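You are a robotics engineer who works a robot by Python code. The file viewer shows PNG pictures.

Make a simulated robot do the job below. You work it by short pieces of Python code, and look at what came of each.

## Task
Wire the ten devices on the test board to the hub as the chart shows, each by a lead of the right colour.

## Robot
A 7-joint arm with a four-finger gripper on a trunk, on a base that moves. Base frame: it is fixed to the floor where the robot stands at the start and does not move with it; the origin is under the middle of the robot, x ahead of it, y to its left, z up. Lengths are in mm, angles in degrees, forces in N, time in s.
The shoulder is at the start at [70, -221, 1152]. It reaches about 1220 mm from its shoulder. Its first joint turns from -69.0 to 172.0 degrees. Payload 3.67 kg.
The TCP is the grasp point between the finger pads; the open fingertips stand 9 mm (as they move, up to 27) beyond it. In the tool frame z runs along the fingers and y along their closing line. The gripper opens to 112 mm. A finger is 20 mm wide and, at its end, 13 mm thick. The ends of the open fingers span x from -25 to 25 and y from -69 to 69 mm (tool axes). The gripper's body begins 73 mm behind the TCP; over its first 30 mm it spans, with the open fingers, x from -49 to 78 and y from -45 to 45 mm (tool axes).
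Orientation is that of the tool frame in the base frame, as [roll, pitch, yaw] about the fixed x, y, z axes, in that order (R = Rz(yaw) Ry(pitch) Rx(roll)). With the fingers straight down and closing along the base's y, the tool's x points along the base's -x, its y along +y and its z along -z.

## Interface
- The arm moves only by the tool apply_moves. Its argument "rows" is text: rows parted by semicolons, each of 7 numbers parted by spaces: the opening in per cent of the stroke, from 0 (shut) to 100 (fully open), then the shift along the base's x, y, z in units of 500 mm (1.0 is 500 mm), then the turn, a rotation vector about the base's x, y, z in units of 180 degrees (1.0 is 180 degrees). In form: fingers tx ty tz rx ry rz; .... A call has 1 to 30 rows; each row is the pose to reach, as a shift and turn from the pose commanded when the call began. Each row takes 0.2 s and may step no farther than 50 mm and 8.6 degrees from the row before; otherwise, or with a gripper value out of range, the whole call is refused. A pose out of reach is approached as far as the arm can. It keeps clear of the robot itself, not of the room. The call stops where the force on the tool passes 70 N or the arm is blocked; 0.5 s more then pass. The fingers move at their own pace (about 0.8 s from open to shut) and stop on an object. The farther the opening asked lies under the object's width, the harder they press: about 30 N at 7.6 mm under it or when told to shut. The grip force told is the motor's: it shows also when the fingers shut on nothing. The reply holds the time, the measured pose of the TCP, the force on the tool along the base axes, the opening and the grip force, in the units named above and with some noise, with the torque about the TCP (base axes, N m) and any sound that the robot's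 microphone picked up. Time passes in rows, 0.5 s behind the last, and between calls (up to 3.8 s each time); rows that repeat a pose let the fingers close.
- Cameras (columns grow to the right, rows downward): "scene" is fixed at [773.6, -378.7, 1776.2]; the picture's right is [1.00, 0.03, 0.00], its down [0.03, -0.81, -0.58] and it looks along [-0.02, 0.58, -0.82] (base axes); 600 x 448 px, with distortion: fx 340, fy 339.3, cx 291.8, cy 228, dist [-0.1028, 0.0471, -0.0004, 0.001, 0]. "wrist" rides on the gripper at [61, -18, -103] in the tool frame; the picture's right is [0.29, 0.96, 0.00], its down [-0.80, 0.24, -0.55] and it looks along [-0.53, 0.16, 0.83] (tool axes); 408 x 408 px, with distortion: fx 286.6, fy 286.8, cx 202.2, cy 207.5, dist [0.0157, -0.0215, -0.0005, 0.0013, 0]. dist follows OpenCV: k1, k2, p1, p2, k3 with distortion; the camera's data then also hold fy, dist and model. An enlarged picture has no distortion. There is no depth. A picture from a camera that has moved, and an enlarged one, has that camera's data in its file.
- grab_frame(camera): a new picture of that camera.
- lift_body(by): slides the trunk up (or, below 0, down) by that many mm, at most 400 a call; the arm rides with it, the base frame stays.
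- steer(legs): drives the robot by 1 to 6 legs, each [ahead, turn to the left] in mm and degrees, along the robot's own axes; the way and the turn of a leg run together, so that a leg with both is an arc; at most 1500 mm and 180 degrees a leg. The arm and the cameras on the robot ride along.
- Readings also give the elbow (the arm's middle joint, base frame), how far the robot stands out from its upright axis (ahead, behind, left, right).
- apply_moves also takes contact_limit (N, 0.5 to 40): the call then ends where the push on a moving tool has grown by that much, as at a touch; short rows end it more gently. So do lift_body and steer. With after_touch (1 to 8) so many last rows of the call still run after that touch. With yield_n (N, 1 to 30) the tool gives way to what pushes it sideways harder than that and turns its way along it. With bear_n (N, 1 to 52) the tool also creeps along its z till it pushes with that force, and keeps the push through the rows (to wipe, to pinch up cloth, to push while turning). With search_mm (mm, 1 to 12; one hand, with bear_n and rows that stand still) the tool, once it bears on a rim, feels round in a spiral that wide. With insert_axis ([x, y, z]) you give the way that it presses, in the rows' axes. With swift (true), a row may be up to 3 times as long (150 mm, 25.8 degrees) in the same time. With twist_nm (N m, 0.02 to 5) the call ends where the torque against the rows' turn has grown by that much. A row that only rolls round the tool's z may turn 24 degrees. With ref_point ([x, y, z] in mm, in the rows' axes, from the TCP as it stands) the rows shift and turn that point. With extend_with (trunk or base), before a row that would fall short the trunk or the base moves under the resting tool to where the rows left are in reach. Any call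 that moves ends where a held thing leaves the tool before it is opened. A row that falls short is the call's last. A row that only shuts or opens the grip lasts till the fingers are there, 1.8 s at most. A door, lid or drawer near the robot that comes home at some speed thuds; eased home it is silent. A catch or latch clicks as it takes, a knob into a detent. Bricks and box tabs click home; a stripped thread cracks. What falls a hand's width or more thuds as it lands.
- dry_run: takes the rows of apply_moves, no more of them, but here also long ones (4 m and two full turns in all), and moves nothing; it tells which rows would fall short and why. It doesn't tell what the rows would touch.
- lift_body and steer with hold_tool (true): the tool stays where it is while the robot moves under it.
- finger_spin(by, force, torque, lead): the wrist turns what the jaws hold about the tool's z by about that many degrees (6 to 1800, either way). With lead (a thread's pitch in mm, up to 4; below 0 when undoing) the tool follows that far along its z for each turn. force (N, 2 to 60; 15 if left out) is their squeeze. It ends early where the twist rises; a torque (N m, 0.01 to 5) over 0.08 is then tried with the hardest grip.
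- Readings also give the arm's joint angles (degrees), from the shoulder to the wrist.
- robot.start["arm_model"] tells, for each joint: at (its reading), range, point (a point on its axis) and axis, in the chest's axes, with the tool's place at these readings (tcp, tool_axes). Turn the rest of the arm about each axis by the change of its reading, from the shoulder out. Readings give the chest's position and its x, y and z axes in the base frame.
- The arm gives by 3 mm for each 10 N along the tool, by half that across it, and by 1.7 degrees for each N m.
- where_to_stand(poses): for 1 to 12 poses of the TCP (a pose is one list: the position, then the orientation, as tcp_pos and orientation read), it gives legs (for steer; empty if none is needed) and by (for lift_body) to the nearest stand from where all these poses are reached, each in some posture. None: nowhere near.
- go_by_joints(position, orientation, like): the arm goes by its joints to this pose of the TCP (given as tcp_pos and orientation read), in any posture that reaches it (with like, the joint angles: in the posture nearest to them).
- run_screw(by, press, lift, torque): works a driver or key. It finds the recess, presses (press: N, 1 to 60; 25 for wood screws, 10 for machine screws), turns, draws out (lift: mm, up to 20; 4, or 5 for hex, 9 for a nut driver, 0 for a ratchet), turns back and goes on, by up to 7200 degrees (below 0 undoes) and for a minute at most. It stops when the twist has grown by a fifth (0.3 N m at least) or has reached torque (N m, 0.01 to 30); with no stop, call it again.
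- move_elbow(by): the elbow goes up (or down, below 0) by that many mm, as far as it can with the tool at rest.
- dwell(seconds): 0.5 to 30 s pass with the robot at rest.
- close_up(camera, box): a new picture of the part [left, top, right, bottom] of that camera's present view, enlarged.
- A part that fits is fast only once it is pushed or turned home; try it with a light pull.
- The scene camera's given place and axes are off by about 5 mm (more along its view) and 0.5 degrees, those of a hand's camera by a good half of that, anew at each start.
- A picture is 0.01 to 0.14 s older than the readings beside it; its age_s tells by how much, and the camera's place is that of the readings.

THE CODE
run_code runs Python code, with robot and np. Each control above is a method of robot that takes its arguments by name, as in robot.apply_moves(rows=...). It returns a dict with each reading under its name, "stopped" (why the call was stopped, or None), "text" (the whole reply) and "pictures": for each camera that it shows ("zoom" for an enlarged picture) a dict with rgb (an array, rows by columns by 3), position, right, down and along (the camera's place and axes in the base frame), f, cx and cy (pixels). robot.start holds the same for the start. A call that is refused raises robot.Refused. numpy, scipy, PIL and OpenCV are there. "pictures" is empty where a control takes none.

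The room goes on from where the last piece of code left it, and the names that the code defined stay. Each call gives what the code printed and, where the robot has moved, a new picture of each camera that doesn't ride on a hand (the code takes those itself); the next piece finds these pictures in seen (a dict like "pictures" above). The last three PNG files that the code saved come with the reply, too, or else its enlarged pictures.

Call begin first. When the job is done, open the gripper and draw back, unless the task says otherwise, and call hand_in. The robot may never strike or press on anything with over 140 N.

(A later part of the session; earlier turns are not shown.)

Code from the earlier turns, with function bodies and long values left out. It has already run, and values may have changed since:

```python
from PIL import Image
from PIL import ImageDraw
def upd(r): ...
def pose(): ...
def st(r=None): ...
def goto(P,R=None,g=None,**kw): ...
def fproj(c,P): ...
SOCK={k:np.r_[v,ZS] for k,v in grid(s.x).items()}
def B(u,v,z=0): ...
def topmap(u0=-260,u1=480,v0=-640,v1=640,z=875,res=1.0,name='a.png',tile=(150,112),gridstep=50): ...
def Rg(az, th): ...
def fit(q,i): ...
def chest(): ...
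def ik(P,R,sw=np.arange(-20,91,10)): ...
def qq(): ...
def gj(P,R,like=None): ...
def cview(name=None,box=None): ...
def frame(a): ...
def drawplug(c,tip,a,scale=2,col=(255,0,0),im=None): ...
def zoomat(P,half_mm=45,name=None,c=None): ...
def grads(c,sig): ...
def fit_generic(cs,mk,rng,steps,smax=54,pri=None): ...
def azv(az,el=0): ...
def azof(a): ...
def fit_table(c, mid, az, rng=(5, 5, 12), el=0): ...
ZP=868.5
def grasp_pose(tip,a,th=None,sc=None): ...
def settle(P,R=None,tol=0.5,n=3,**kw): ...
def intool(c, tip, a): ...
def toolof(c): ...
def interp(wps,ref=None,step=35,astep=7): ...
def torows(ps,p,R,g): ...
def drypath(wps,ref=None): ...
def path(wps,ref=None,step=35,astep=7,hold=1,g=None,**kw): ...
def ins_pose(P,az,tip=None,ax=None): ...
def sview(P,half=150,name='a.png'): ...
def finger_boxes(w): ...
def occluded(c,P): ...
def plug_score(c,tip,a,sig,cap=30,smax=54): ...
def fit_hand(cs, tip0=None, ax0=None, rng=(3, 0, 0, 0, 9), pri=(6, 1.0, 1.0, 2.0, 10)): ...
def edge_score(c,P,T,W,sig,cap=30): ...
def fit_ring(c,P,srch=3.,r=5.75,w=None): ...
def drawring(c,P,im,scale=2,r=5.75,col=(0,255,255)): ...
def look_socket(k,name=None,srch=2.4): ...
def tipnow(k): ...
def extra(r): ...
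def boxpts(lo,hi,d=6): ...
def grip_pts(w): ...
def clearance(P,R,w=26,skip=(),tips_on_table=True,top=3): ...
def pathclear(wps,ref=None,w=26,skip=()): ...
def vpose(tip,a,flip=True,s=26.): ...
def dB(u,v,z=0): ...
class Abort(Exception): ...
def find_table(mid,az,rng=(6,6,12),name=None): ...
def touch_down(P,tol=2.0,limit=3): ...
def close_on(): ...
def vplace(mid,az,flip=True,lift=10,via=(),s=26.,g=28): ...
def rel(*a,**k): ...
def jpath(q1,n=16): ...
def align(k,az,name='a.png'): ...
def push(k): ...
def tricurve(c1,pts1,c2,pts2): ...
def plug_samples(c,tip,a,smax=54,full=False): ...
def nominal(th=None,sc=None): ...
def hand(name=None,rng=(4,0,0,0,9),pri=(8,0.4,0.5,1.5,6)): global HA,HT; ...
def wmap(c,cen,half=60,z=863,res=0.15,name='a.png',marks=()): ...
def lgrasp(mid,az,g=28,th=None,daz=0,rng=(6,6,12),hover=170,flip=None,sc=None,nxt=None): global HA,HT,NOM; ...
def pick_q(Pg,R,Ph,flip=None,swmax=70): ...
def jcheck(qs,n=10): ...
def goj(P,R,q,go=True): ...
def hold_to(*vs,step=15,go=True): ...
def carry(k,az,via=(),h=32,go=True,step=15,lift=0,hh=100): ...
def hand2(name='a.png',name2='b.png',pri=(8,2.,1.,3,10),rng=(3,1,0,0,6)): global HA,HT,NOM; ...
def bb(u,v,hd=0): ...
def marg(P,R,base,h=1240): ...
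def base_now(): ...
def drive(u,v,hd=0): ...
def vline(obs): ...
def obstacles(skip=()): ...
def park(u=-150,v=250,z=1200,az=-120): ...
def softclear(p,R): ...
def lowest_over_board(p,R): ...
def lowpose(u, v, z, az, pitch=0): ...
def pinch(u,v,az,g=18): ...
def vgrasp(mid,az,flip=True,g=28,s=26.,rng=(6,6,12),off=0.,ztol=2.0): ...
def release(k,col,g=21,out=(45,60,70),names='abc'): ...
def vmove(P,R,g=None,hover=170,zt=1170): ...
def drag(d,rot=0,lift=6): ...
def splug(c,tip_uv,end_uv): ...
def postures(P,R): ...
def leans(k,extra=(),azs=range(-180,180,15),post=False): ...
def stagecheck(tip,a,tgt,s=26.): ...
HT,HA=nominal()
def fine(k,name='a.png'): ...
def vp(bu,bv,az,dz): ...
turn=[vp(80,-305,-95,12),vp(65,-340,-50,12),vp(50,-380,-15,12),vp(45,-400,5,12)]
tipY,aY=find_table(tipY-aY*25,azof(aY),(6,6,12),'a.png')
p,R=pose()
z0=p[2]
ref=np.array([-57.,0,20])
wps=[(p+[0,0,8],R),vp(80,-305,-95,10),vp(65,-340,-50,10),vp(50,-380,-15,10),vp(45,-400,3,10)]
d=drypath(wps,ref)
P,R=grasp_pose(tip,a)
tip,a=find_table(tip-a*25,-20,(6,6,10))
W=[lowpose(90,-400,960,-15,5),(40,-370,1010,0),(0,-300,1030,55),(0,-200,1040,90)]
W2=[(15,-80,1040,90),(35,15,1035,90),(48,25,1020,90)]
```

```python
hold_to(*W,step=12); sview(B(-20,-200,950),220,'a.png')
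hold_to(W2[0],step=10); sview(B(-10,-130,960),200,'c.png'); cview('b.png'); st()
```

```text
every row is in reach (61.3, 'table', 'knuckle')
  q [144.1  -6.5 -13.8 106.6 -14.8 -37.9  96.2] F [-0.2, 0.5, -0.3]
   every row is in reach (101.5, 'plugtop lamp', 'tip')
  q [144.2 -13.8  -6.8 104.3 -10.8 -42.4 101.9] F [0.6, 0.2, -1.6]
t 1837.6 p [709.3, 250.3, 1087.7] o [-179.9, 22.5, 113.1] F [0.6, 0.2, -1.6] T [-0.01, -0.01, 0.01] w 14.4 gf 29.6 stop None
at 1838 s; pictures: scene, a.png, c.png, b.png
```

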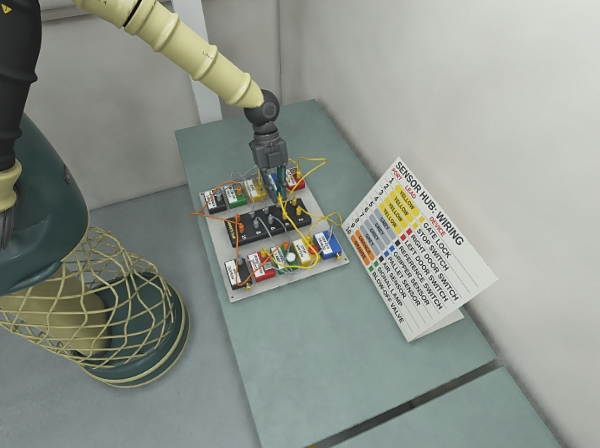

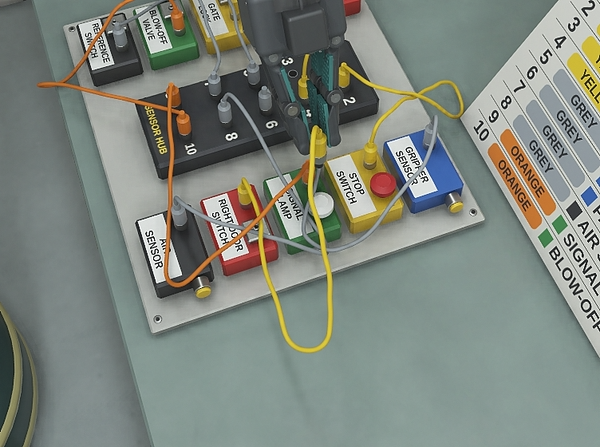

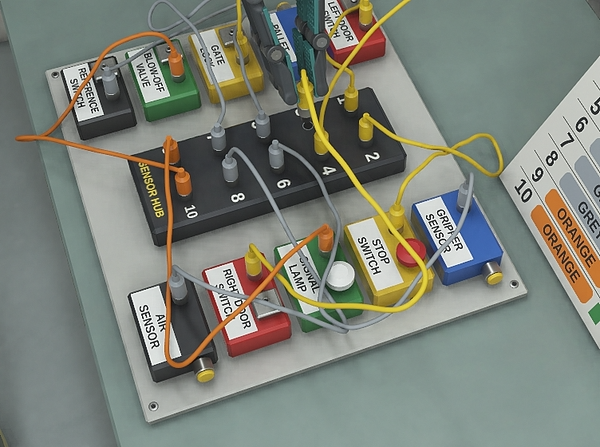

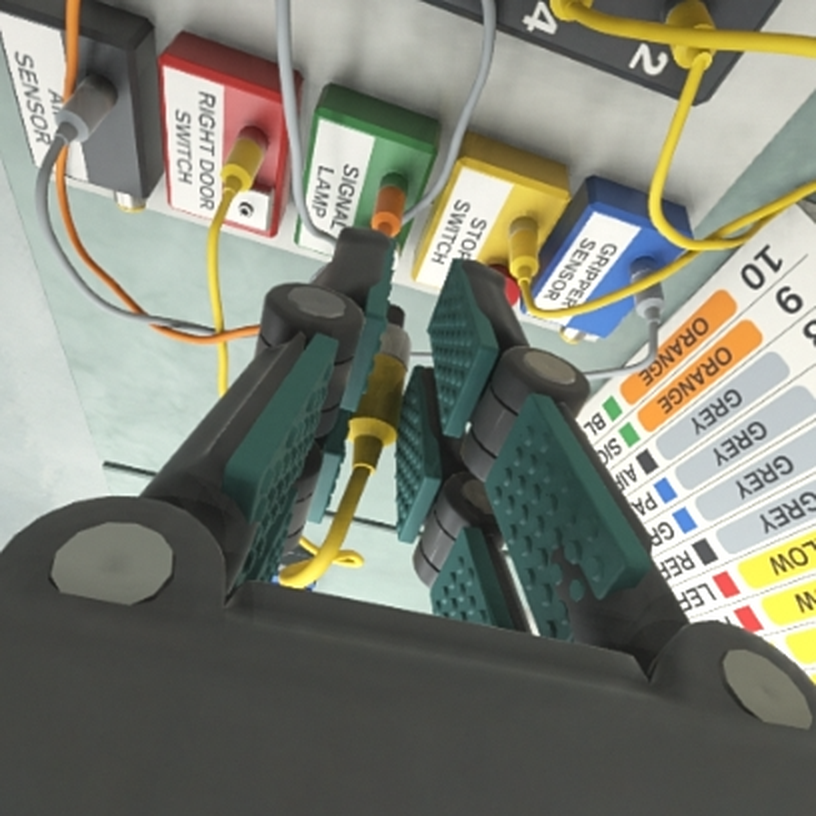

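```python
hold_to((35,15,1030,90),(48,24,1000,90),step=10); sview(B(40,0,970),160,'a.png'); cview('b.png'); st()
```

```text
every row is in reach (75.6, 'plugtop 5', 'tip')
  q [138.8 -13.7   3.3  96.7 -18.5 -47.4 116.4] F [-0.2, -1.3, -0.1]
t 1841.1 p [699.0, 358.1, 1048.2] o [179.9, 22.2, 112.8] F [-0.2, -1.3, -0.1] T [-0.01, -0.03, 0.01] w 14.4 gf 29.8 stop None
at 1841 s; pictures: scene, a.png, b.png
```

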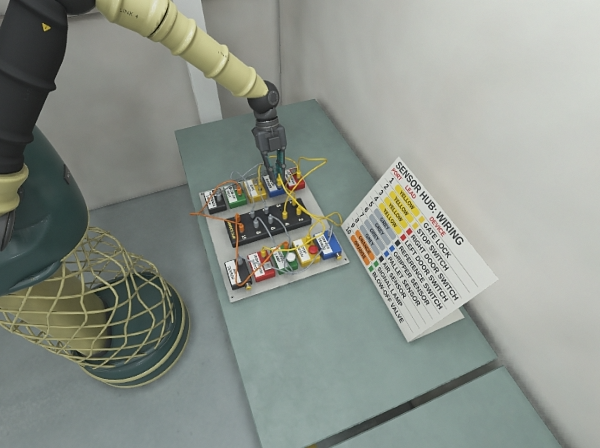

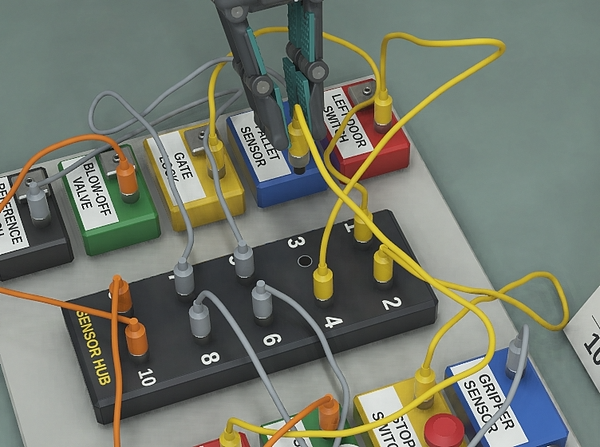

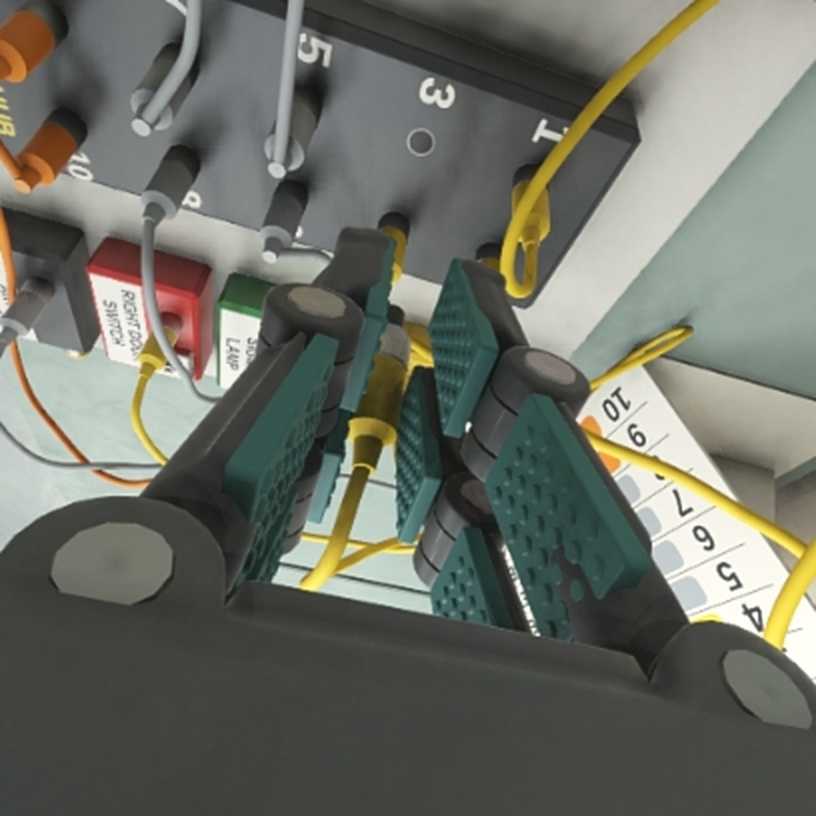

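```python
hand()
P,R=ins_pose(B(47,22,935),90,HT,HA); r=goto(P,R,step=5,contact_limit=4); print(r['stopped'],tipnow('3'),r['force'])
sview(B(48,10,950),110,'a.png'); cview('b.png')
```

```text
in hand [-5.22  0.18 54.47] pitch 23.1 yaw -0.3 score 0.41 [-1.15  0.07  0.03  0.26  1.14]
None [ 1.06 -0.74 34.89] [0.6, 0.4, -0.2]
at 1844 s; pictures: scene, a.png, b.png
```

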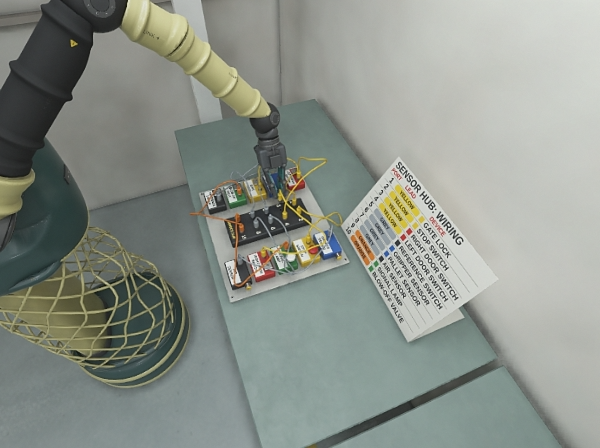

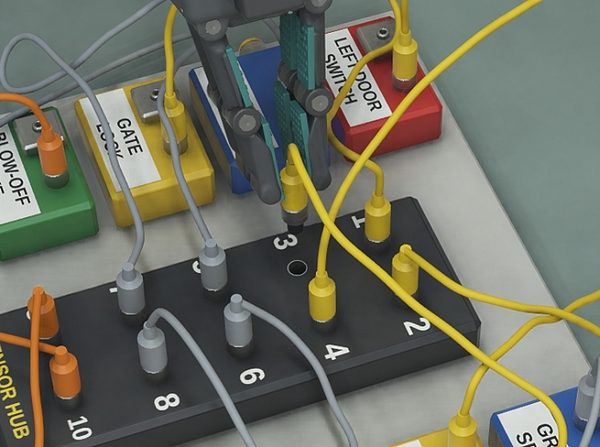

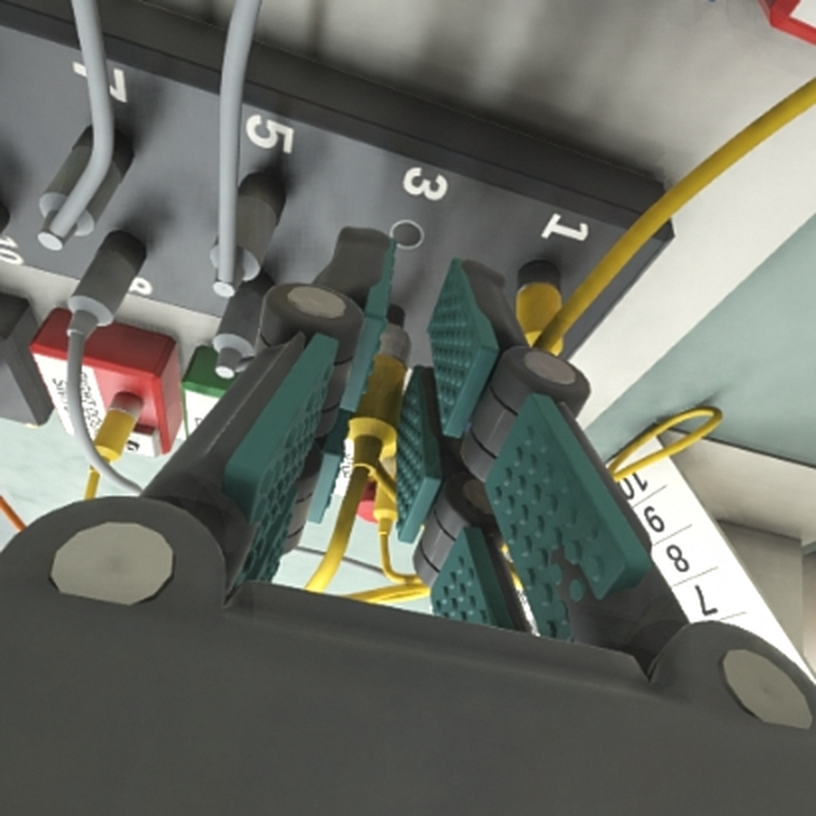

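```python
align('3',92)
for i in range(3):
    Q,s,v,tp,a_,c=look_socket('3','a.png'); off=tp-Q; print(s,off)
    if np.linalg.norm(off[:2])<0.9: break
    rel(np.r_[-off[:2]*0.5,min(0,5.5-off[2])*0.5],step=3,hold=2)
cview('b.png'); sview(B(48,10,940),90,'c.png'); st()
```

```text
in hand [-5.25  0.28 54.46] pitch 23.1 yaw -0.2 score 0.42 [-1.18  0.07  0.07  0.16  1.1 ]
  ring [ 0.56 -0.17] s 0.69 vis 0.63 tip [-1.19 -1.24 22.23]
  ring [ 0.62 -0.08] s 0.71 vis 0.50 tip [-1.5   1.65 14.07]
  ring [ 0.07 -0.39] s 0.61 vis 0.48 tip [ 0.92 -1.04  6.96]
  ring [ 0.53 -0.07] s 0.56 vis 0.43 tip [ 0.37 -0.13  5.97]
0.559254622705765 [ 0.37 -0.13  5.97]
t 1848.2 p [701.0, 355.9, 953.9] o [-180.0, 23.0, 114.6] F [0.2, 0.6, 0.4] T [0.05, 0.02, 0.02] w 14.4 gf 30.0 stop None
at 1848 s; pictures: scene, a.png, b.png, c.png
```

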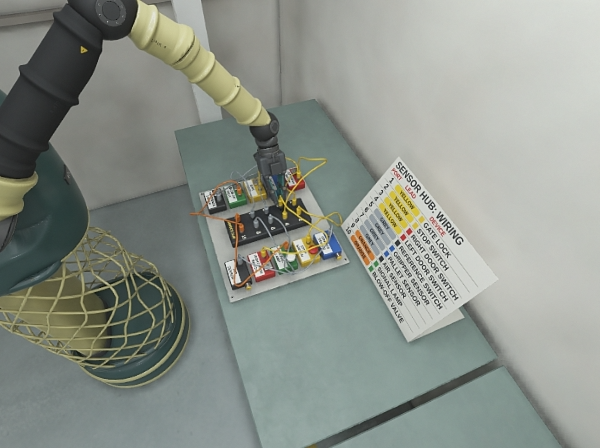

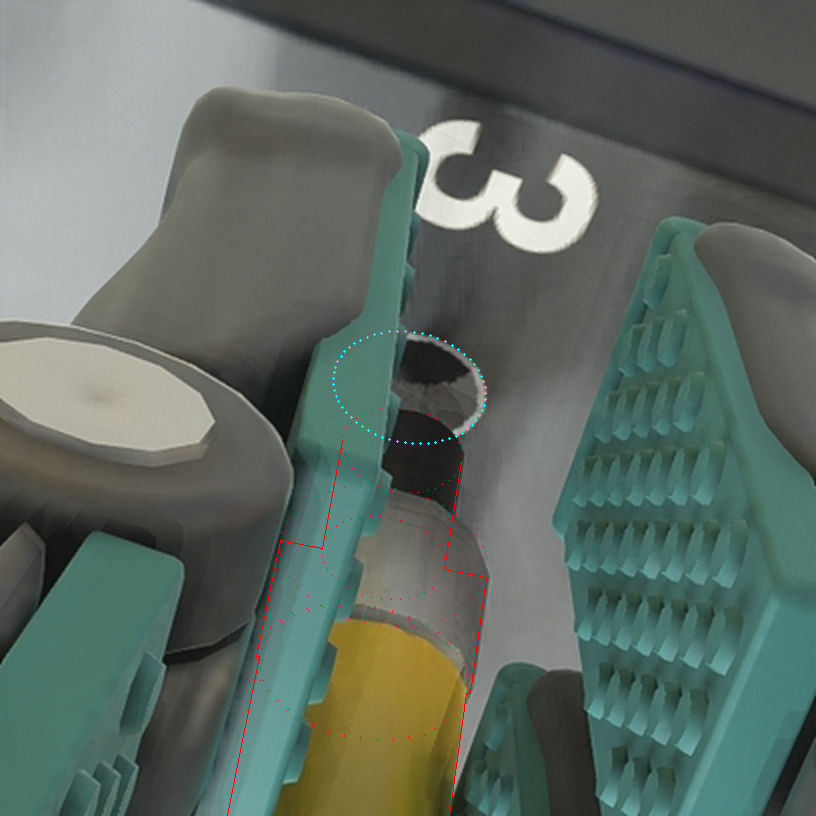

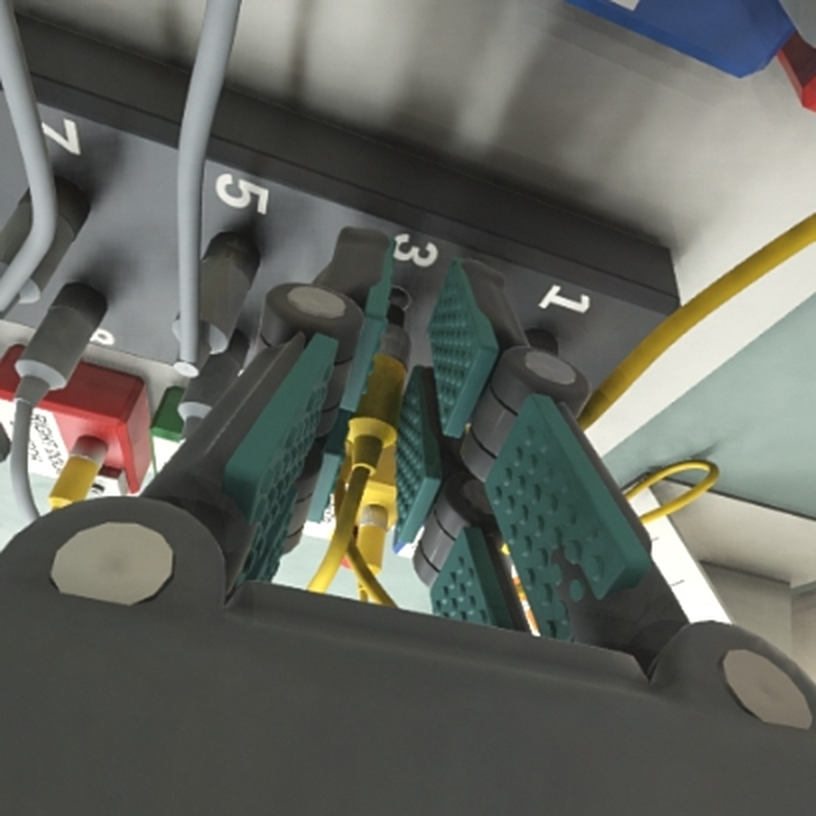

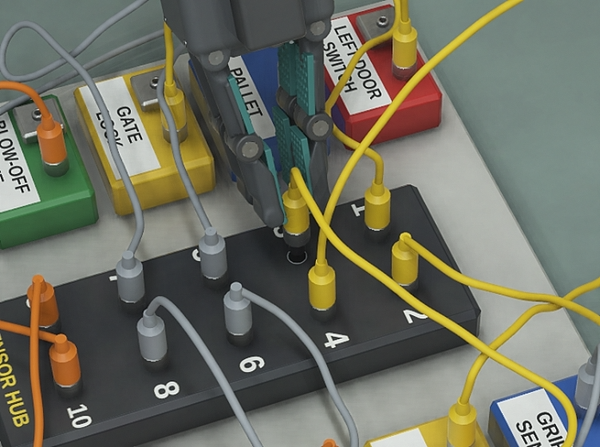

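```python
push('3'); release('3','yellow',g=20,names='abc'); st()
```

```text
first contact [ 0.71 -0.31 -4.94] [-0.6, 0.1, -0.4]
   push [ 0.95 -0.35 -4.84] [-0.81, -0.83, 5.36]
   push [ 0.49 -0.16 -5.95] [-1.23, -0.86, 10.12]
   push [  0.14   1.06 -10.1 ] [-1.04, -0.9, 8.41]
   ['heard: snap']
   push [  0.16   1.12 -11.2 ] [-1.2, -0.14, 11.05]
   push [  0.26   1.22 -11.25] [-0.98, -1.03, 16.73]
  pull [0.32, 0.41, -4.6] rise -0.3
  out [0.3, -0.6, -0.3] ['1', '10', '2', '3', '4', '5', '6', '7', '8', '9', 'air', 'blow', 'gate', 'grip', 'lamp', 'left', 'pallet', 'ref', 'right', 'stop']
t 1869.9 p [681.5, 397.8, 1105.8] o [179.6, 23.0, 114.5] F [0.3, -0.6, -0.3] T [-0.03, -0.03, 0.0] w 22.6 gf 0.0 stop None
at 1870 s; pictures: scene, a.png, b.png, c.png
```

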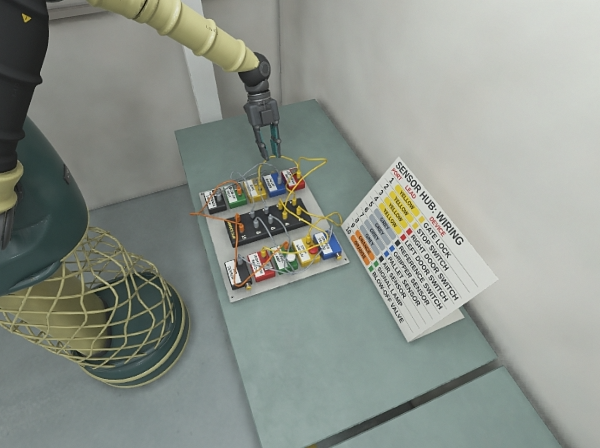

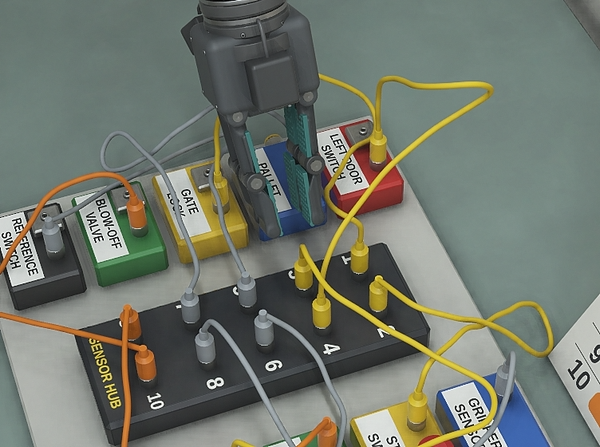

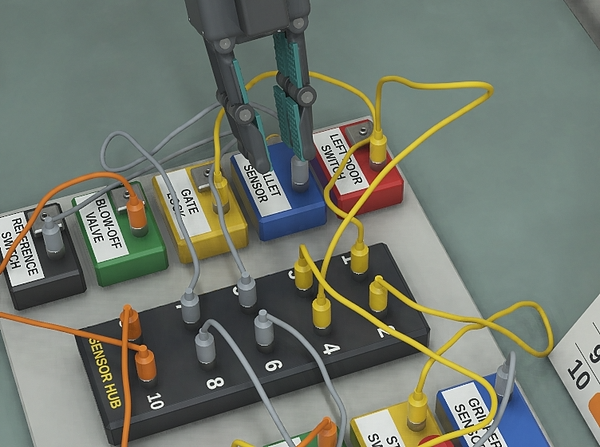

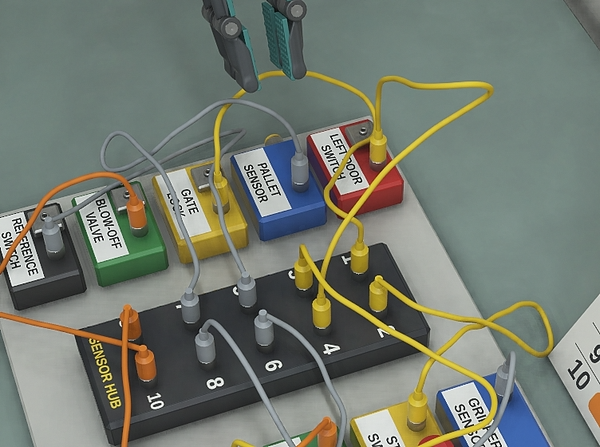

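```python
p,R=pose(); wps=[(p+[0,0,90],R),(B(-60,130,1250),Rg(100,90))]
d=drypath(wps); print(d,pathclear(wps,None,35)); assert 'every' in d
path(wps,g=100,hold=4)
topmap(-270,330,-300,360,901,0.6,'top.png'); sview(B(260,-300,1000),230,'a.png'); cview('b.png')
```

```text
every row is in reach (151.1, 'plugtop gate', 'tip')
at 1872 s; pictures: scene, top.png, a.png, b.png
```

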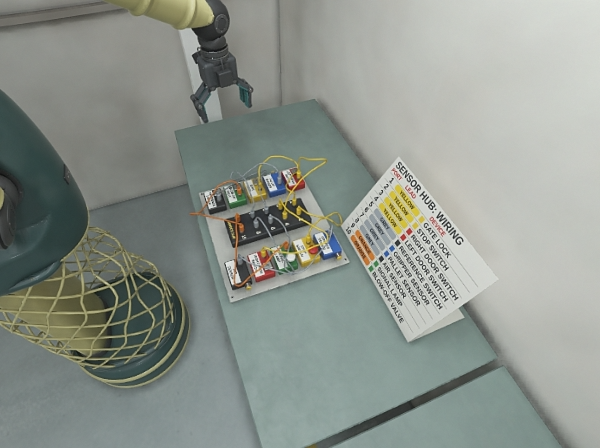

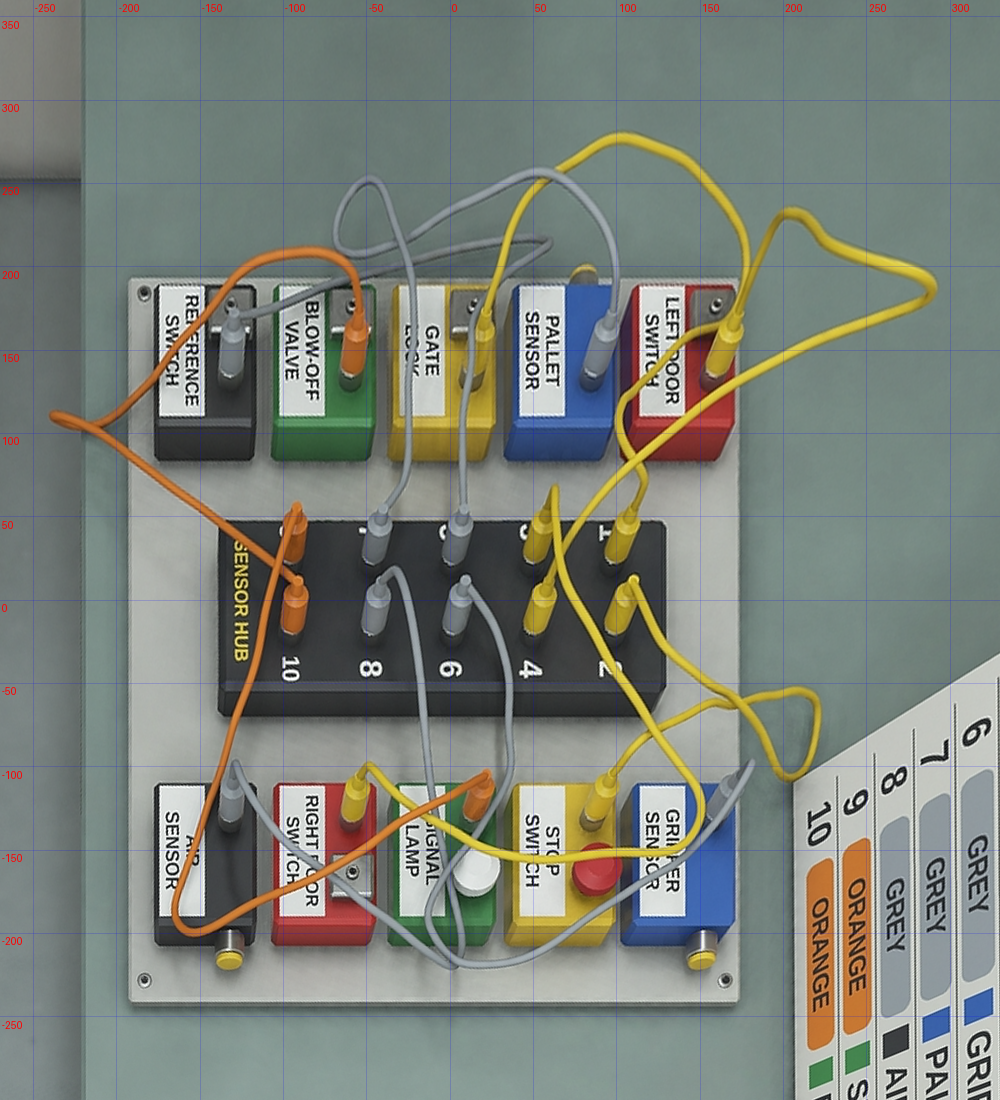

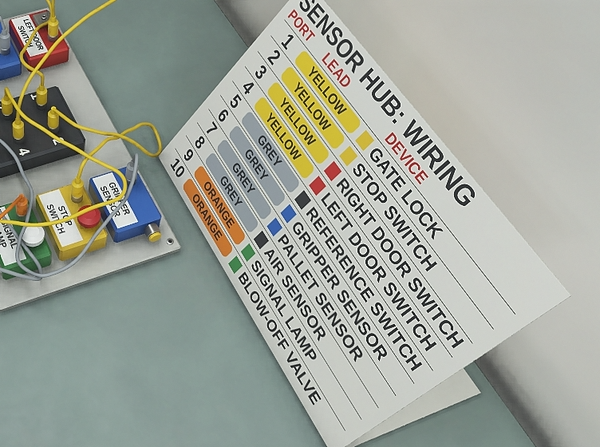

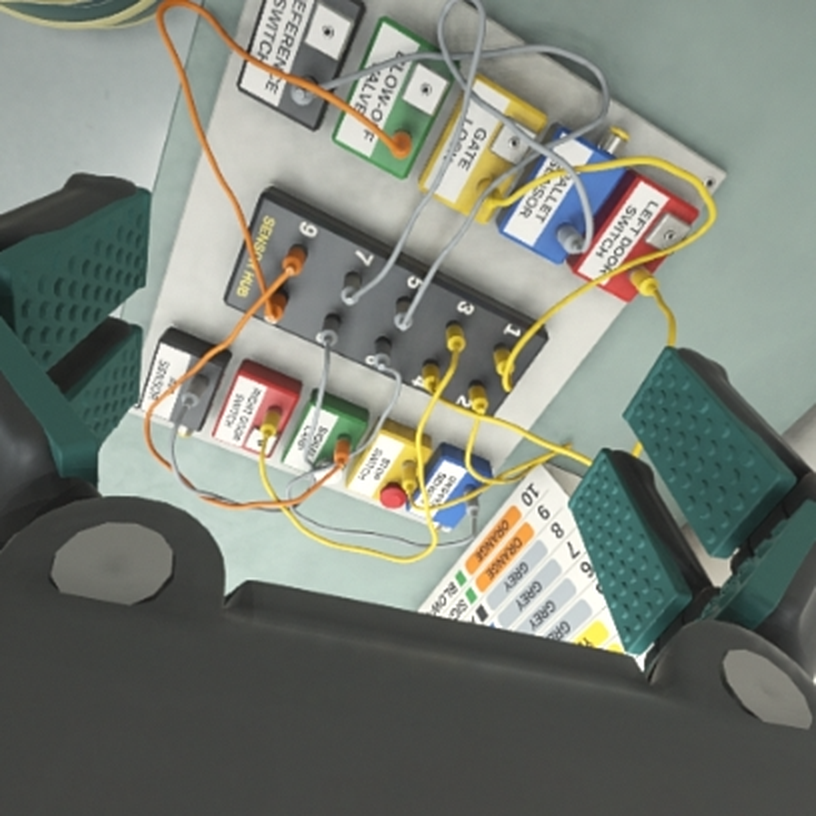

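```python
keys=['1','2','3','4','5','6','7','8','9','10','gate','stop','right','left','ref','grip','pallet','air','lamp','blow']
sheet=Image.new('RGB',(5*240,4*260),'white'); dr=ImageDraw.Draw(sheet)
for i,k in enumerate(keys):
    c=sview(SOCK[k]+[0,0,20],30,None); uv=fproj(c,SOCK[k]+[0,0,20])[0]; ppm=c['f']/((SOCK[k]-c['position'])@c['along']); hh=26*ppm
    im=Image.fromarray(c['rgb']).crop((uv[0]-hh,uv[1]-hh,uv[0]+hh,uv[1]+hh)).resize((240,240),Image.LANCZOS)
    sheet.paste(im,((i%5)*240,(i//5)*260+20)); dr.text(((i%5)*240+5,(i//5)*260+4),k,fill=(0,0,0))
sheet.save('a.png')
s0=robot.start['pictures']['scene']['rgb']; s1=upd(robot.grab_frame(camera='scene'))['pictures']['scene']['rgb'] if False else robot.grab_frame(camera='scene')['pictures']['scene']['rgb']
Image.fromarray(np.hstack([s0,s1])).save('b.png')
Image.fromarray(((s0.astype(int)+s1)//2).astype(np.uint8)).crop((160,90,520,360)).resize((1080,810),Image.LANCZOS).save('c.png')
```

```text
at 1872 s; pictures: a.png, b.png, c.png
```

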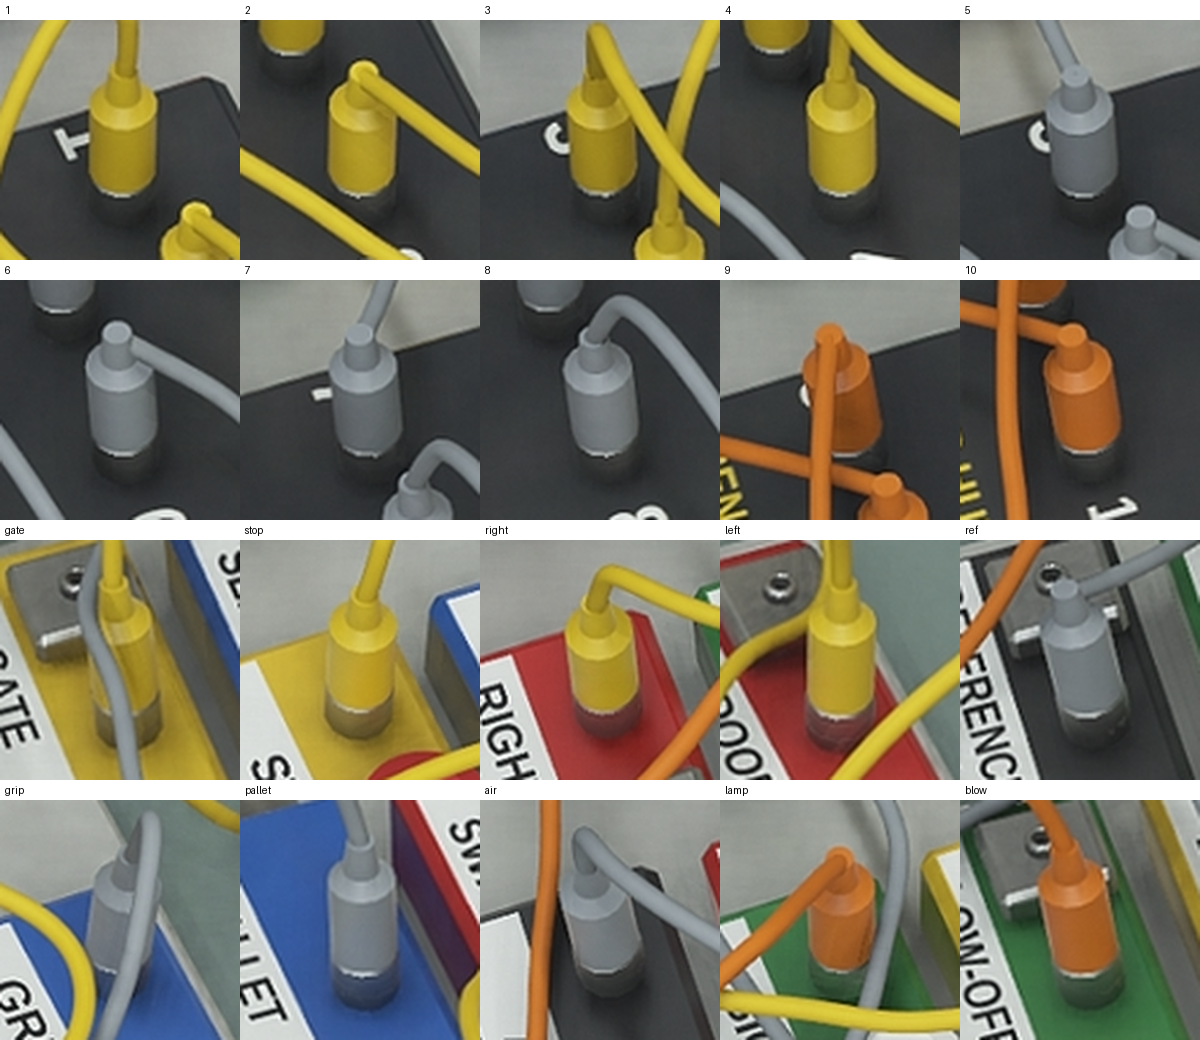

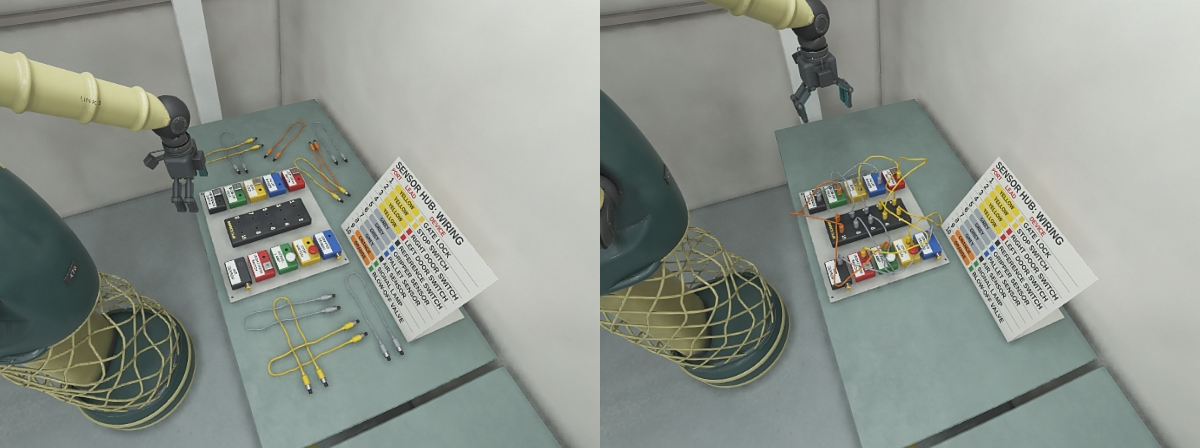

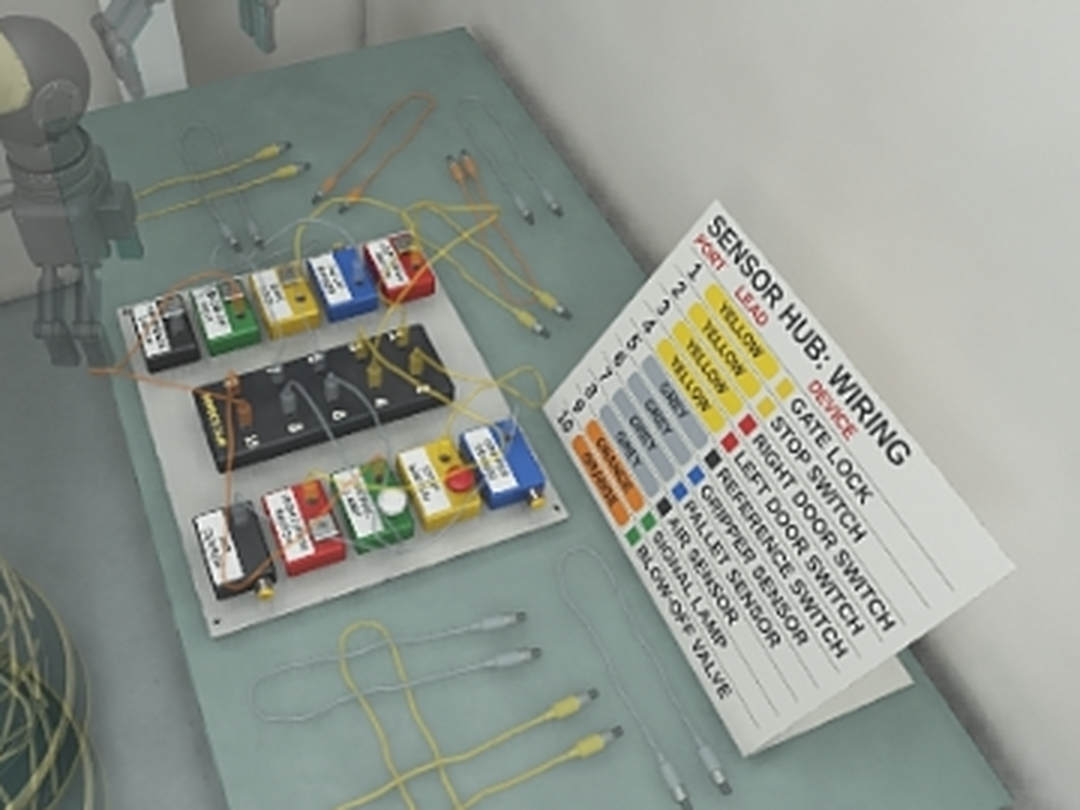

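```python
p,R=pose(); wps=[(B(-200,-60,1290),R)]
d=drypath(wps); print(d,pathclear(wps,None,112))
if 'every' in d: path(wps,g=100,hold=3)
upd(robot.dwell(seconds=3)); st(); sview(B(20,10,920),270,'a.png')
```

```text
every row is in reach (275.6, 'plugtop ref', 'tip')
t 1878.0 p [515.6, 159.0, 1289.3] o [-179.7, -0.1, 123.0] F [-0.7, 0.0, 0.2] T [-0.01, -0.02, 0.01] w 111.5 gf 0.0 stop None
at 1878 s; pictures: scene, a.png
```

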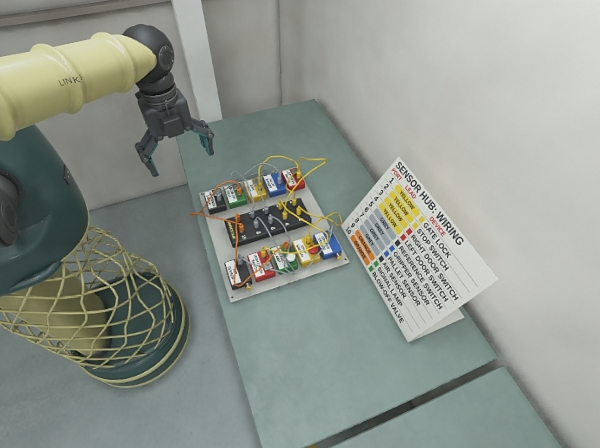

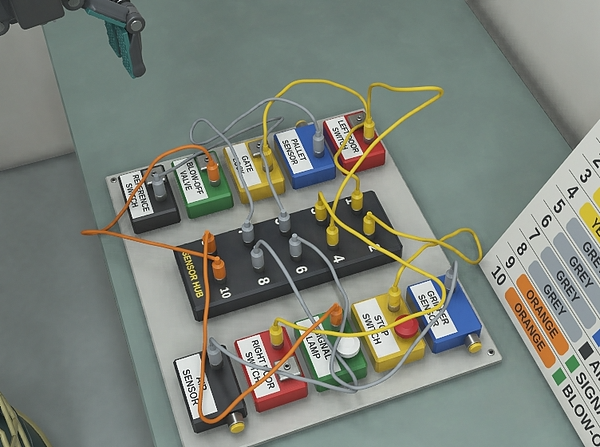

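Request:
hand_in()

```text
Handed in.
```

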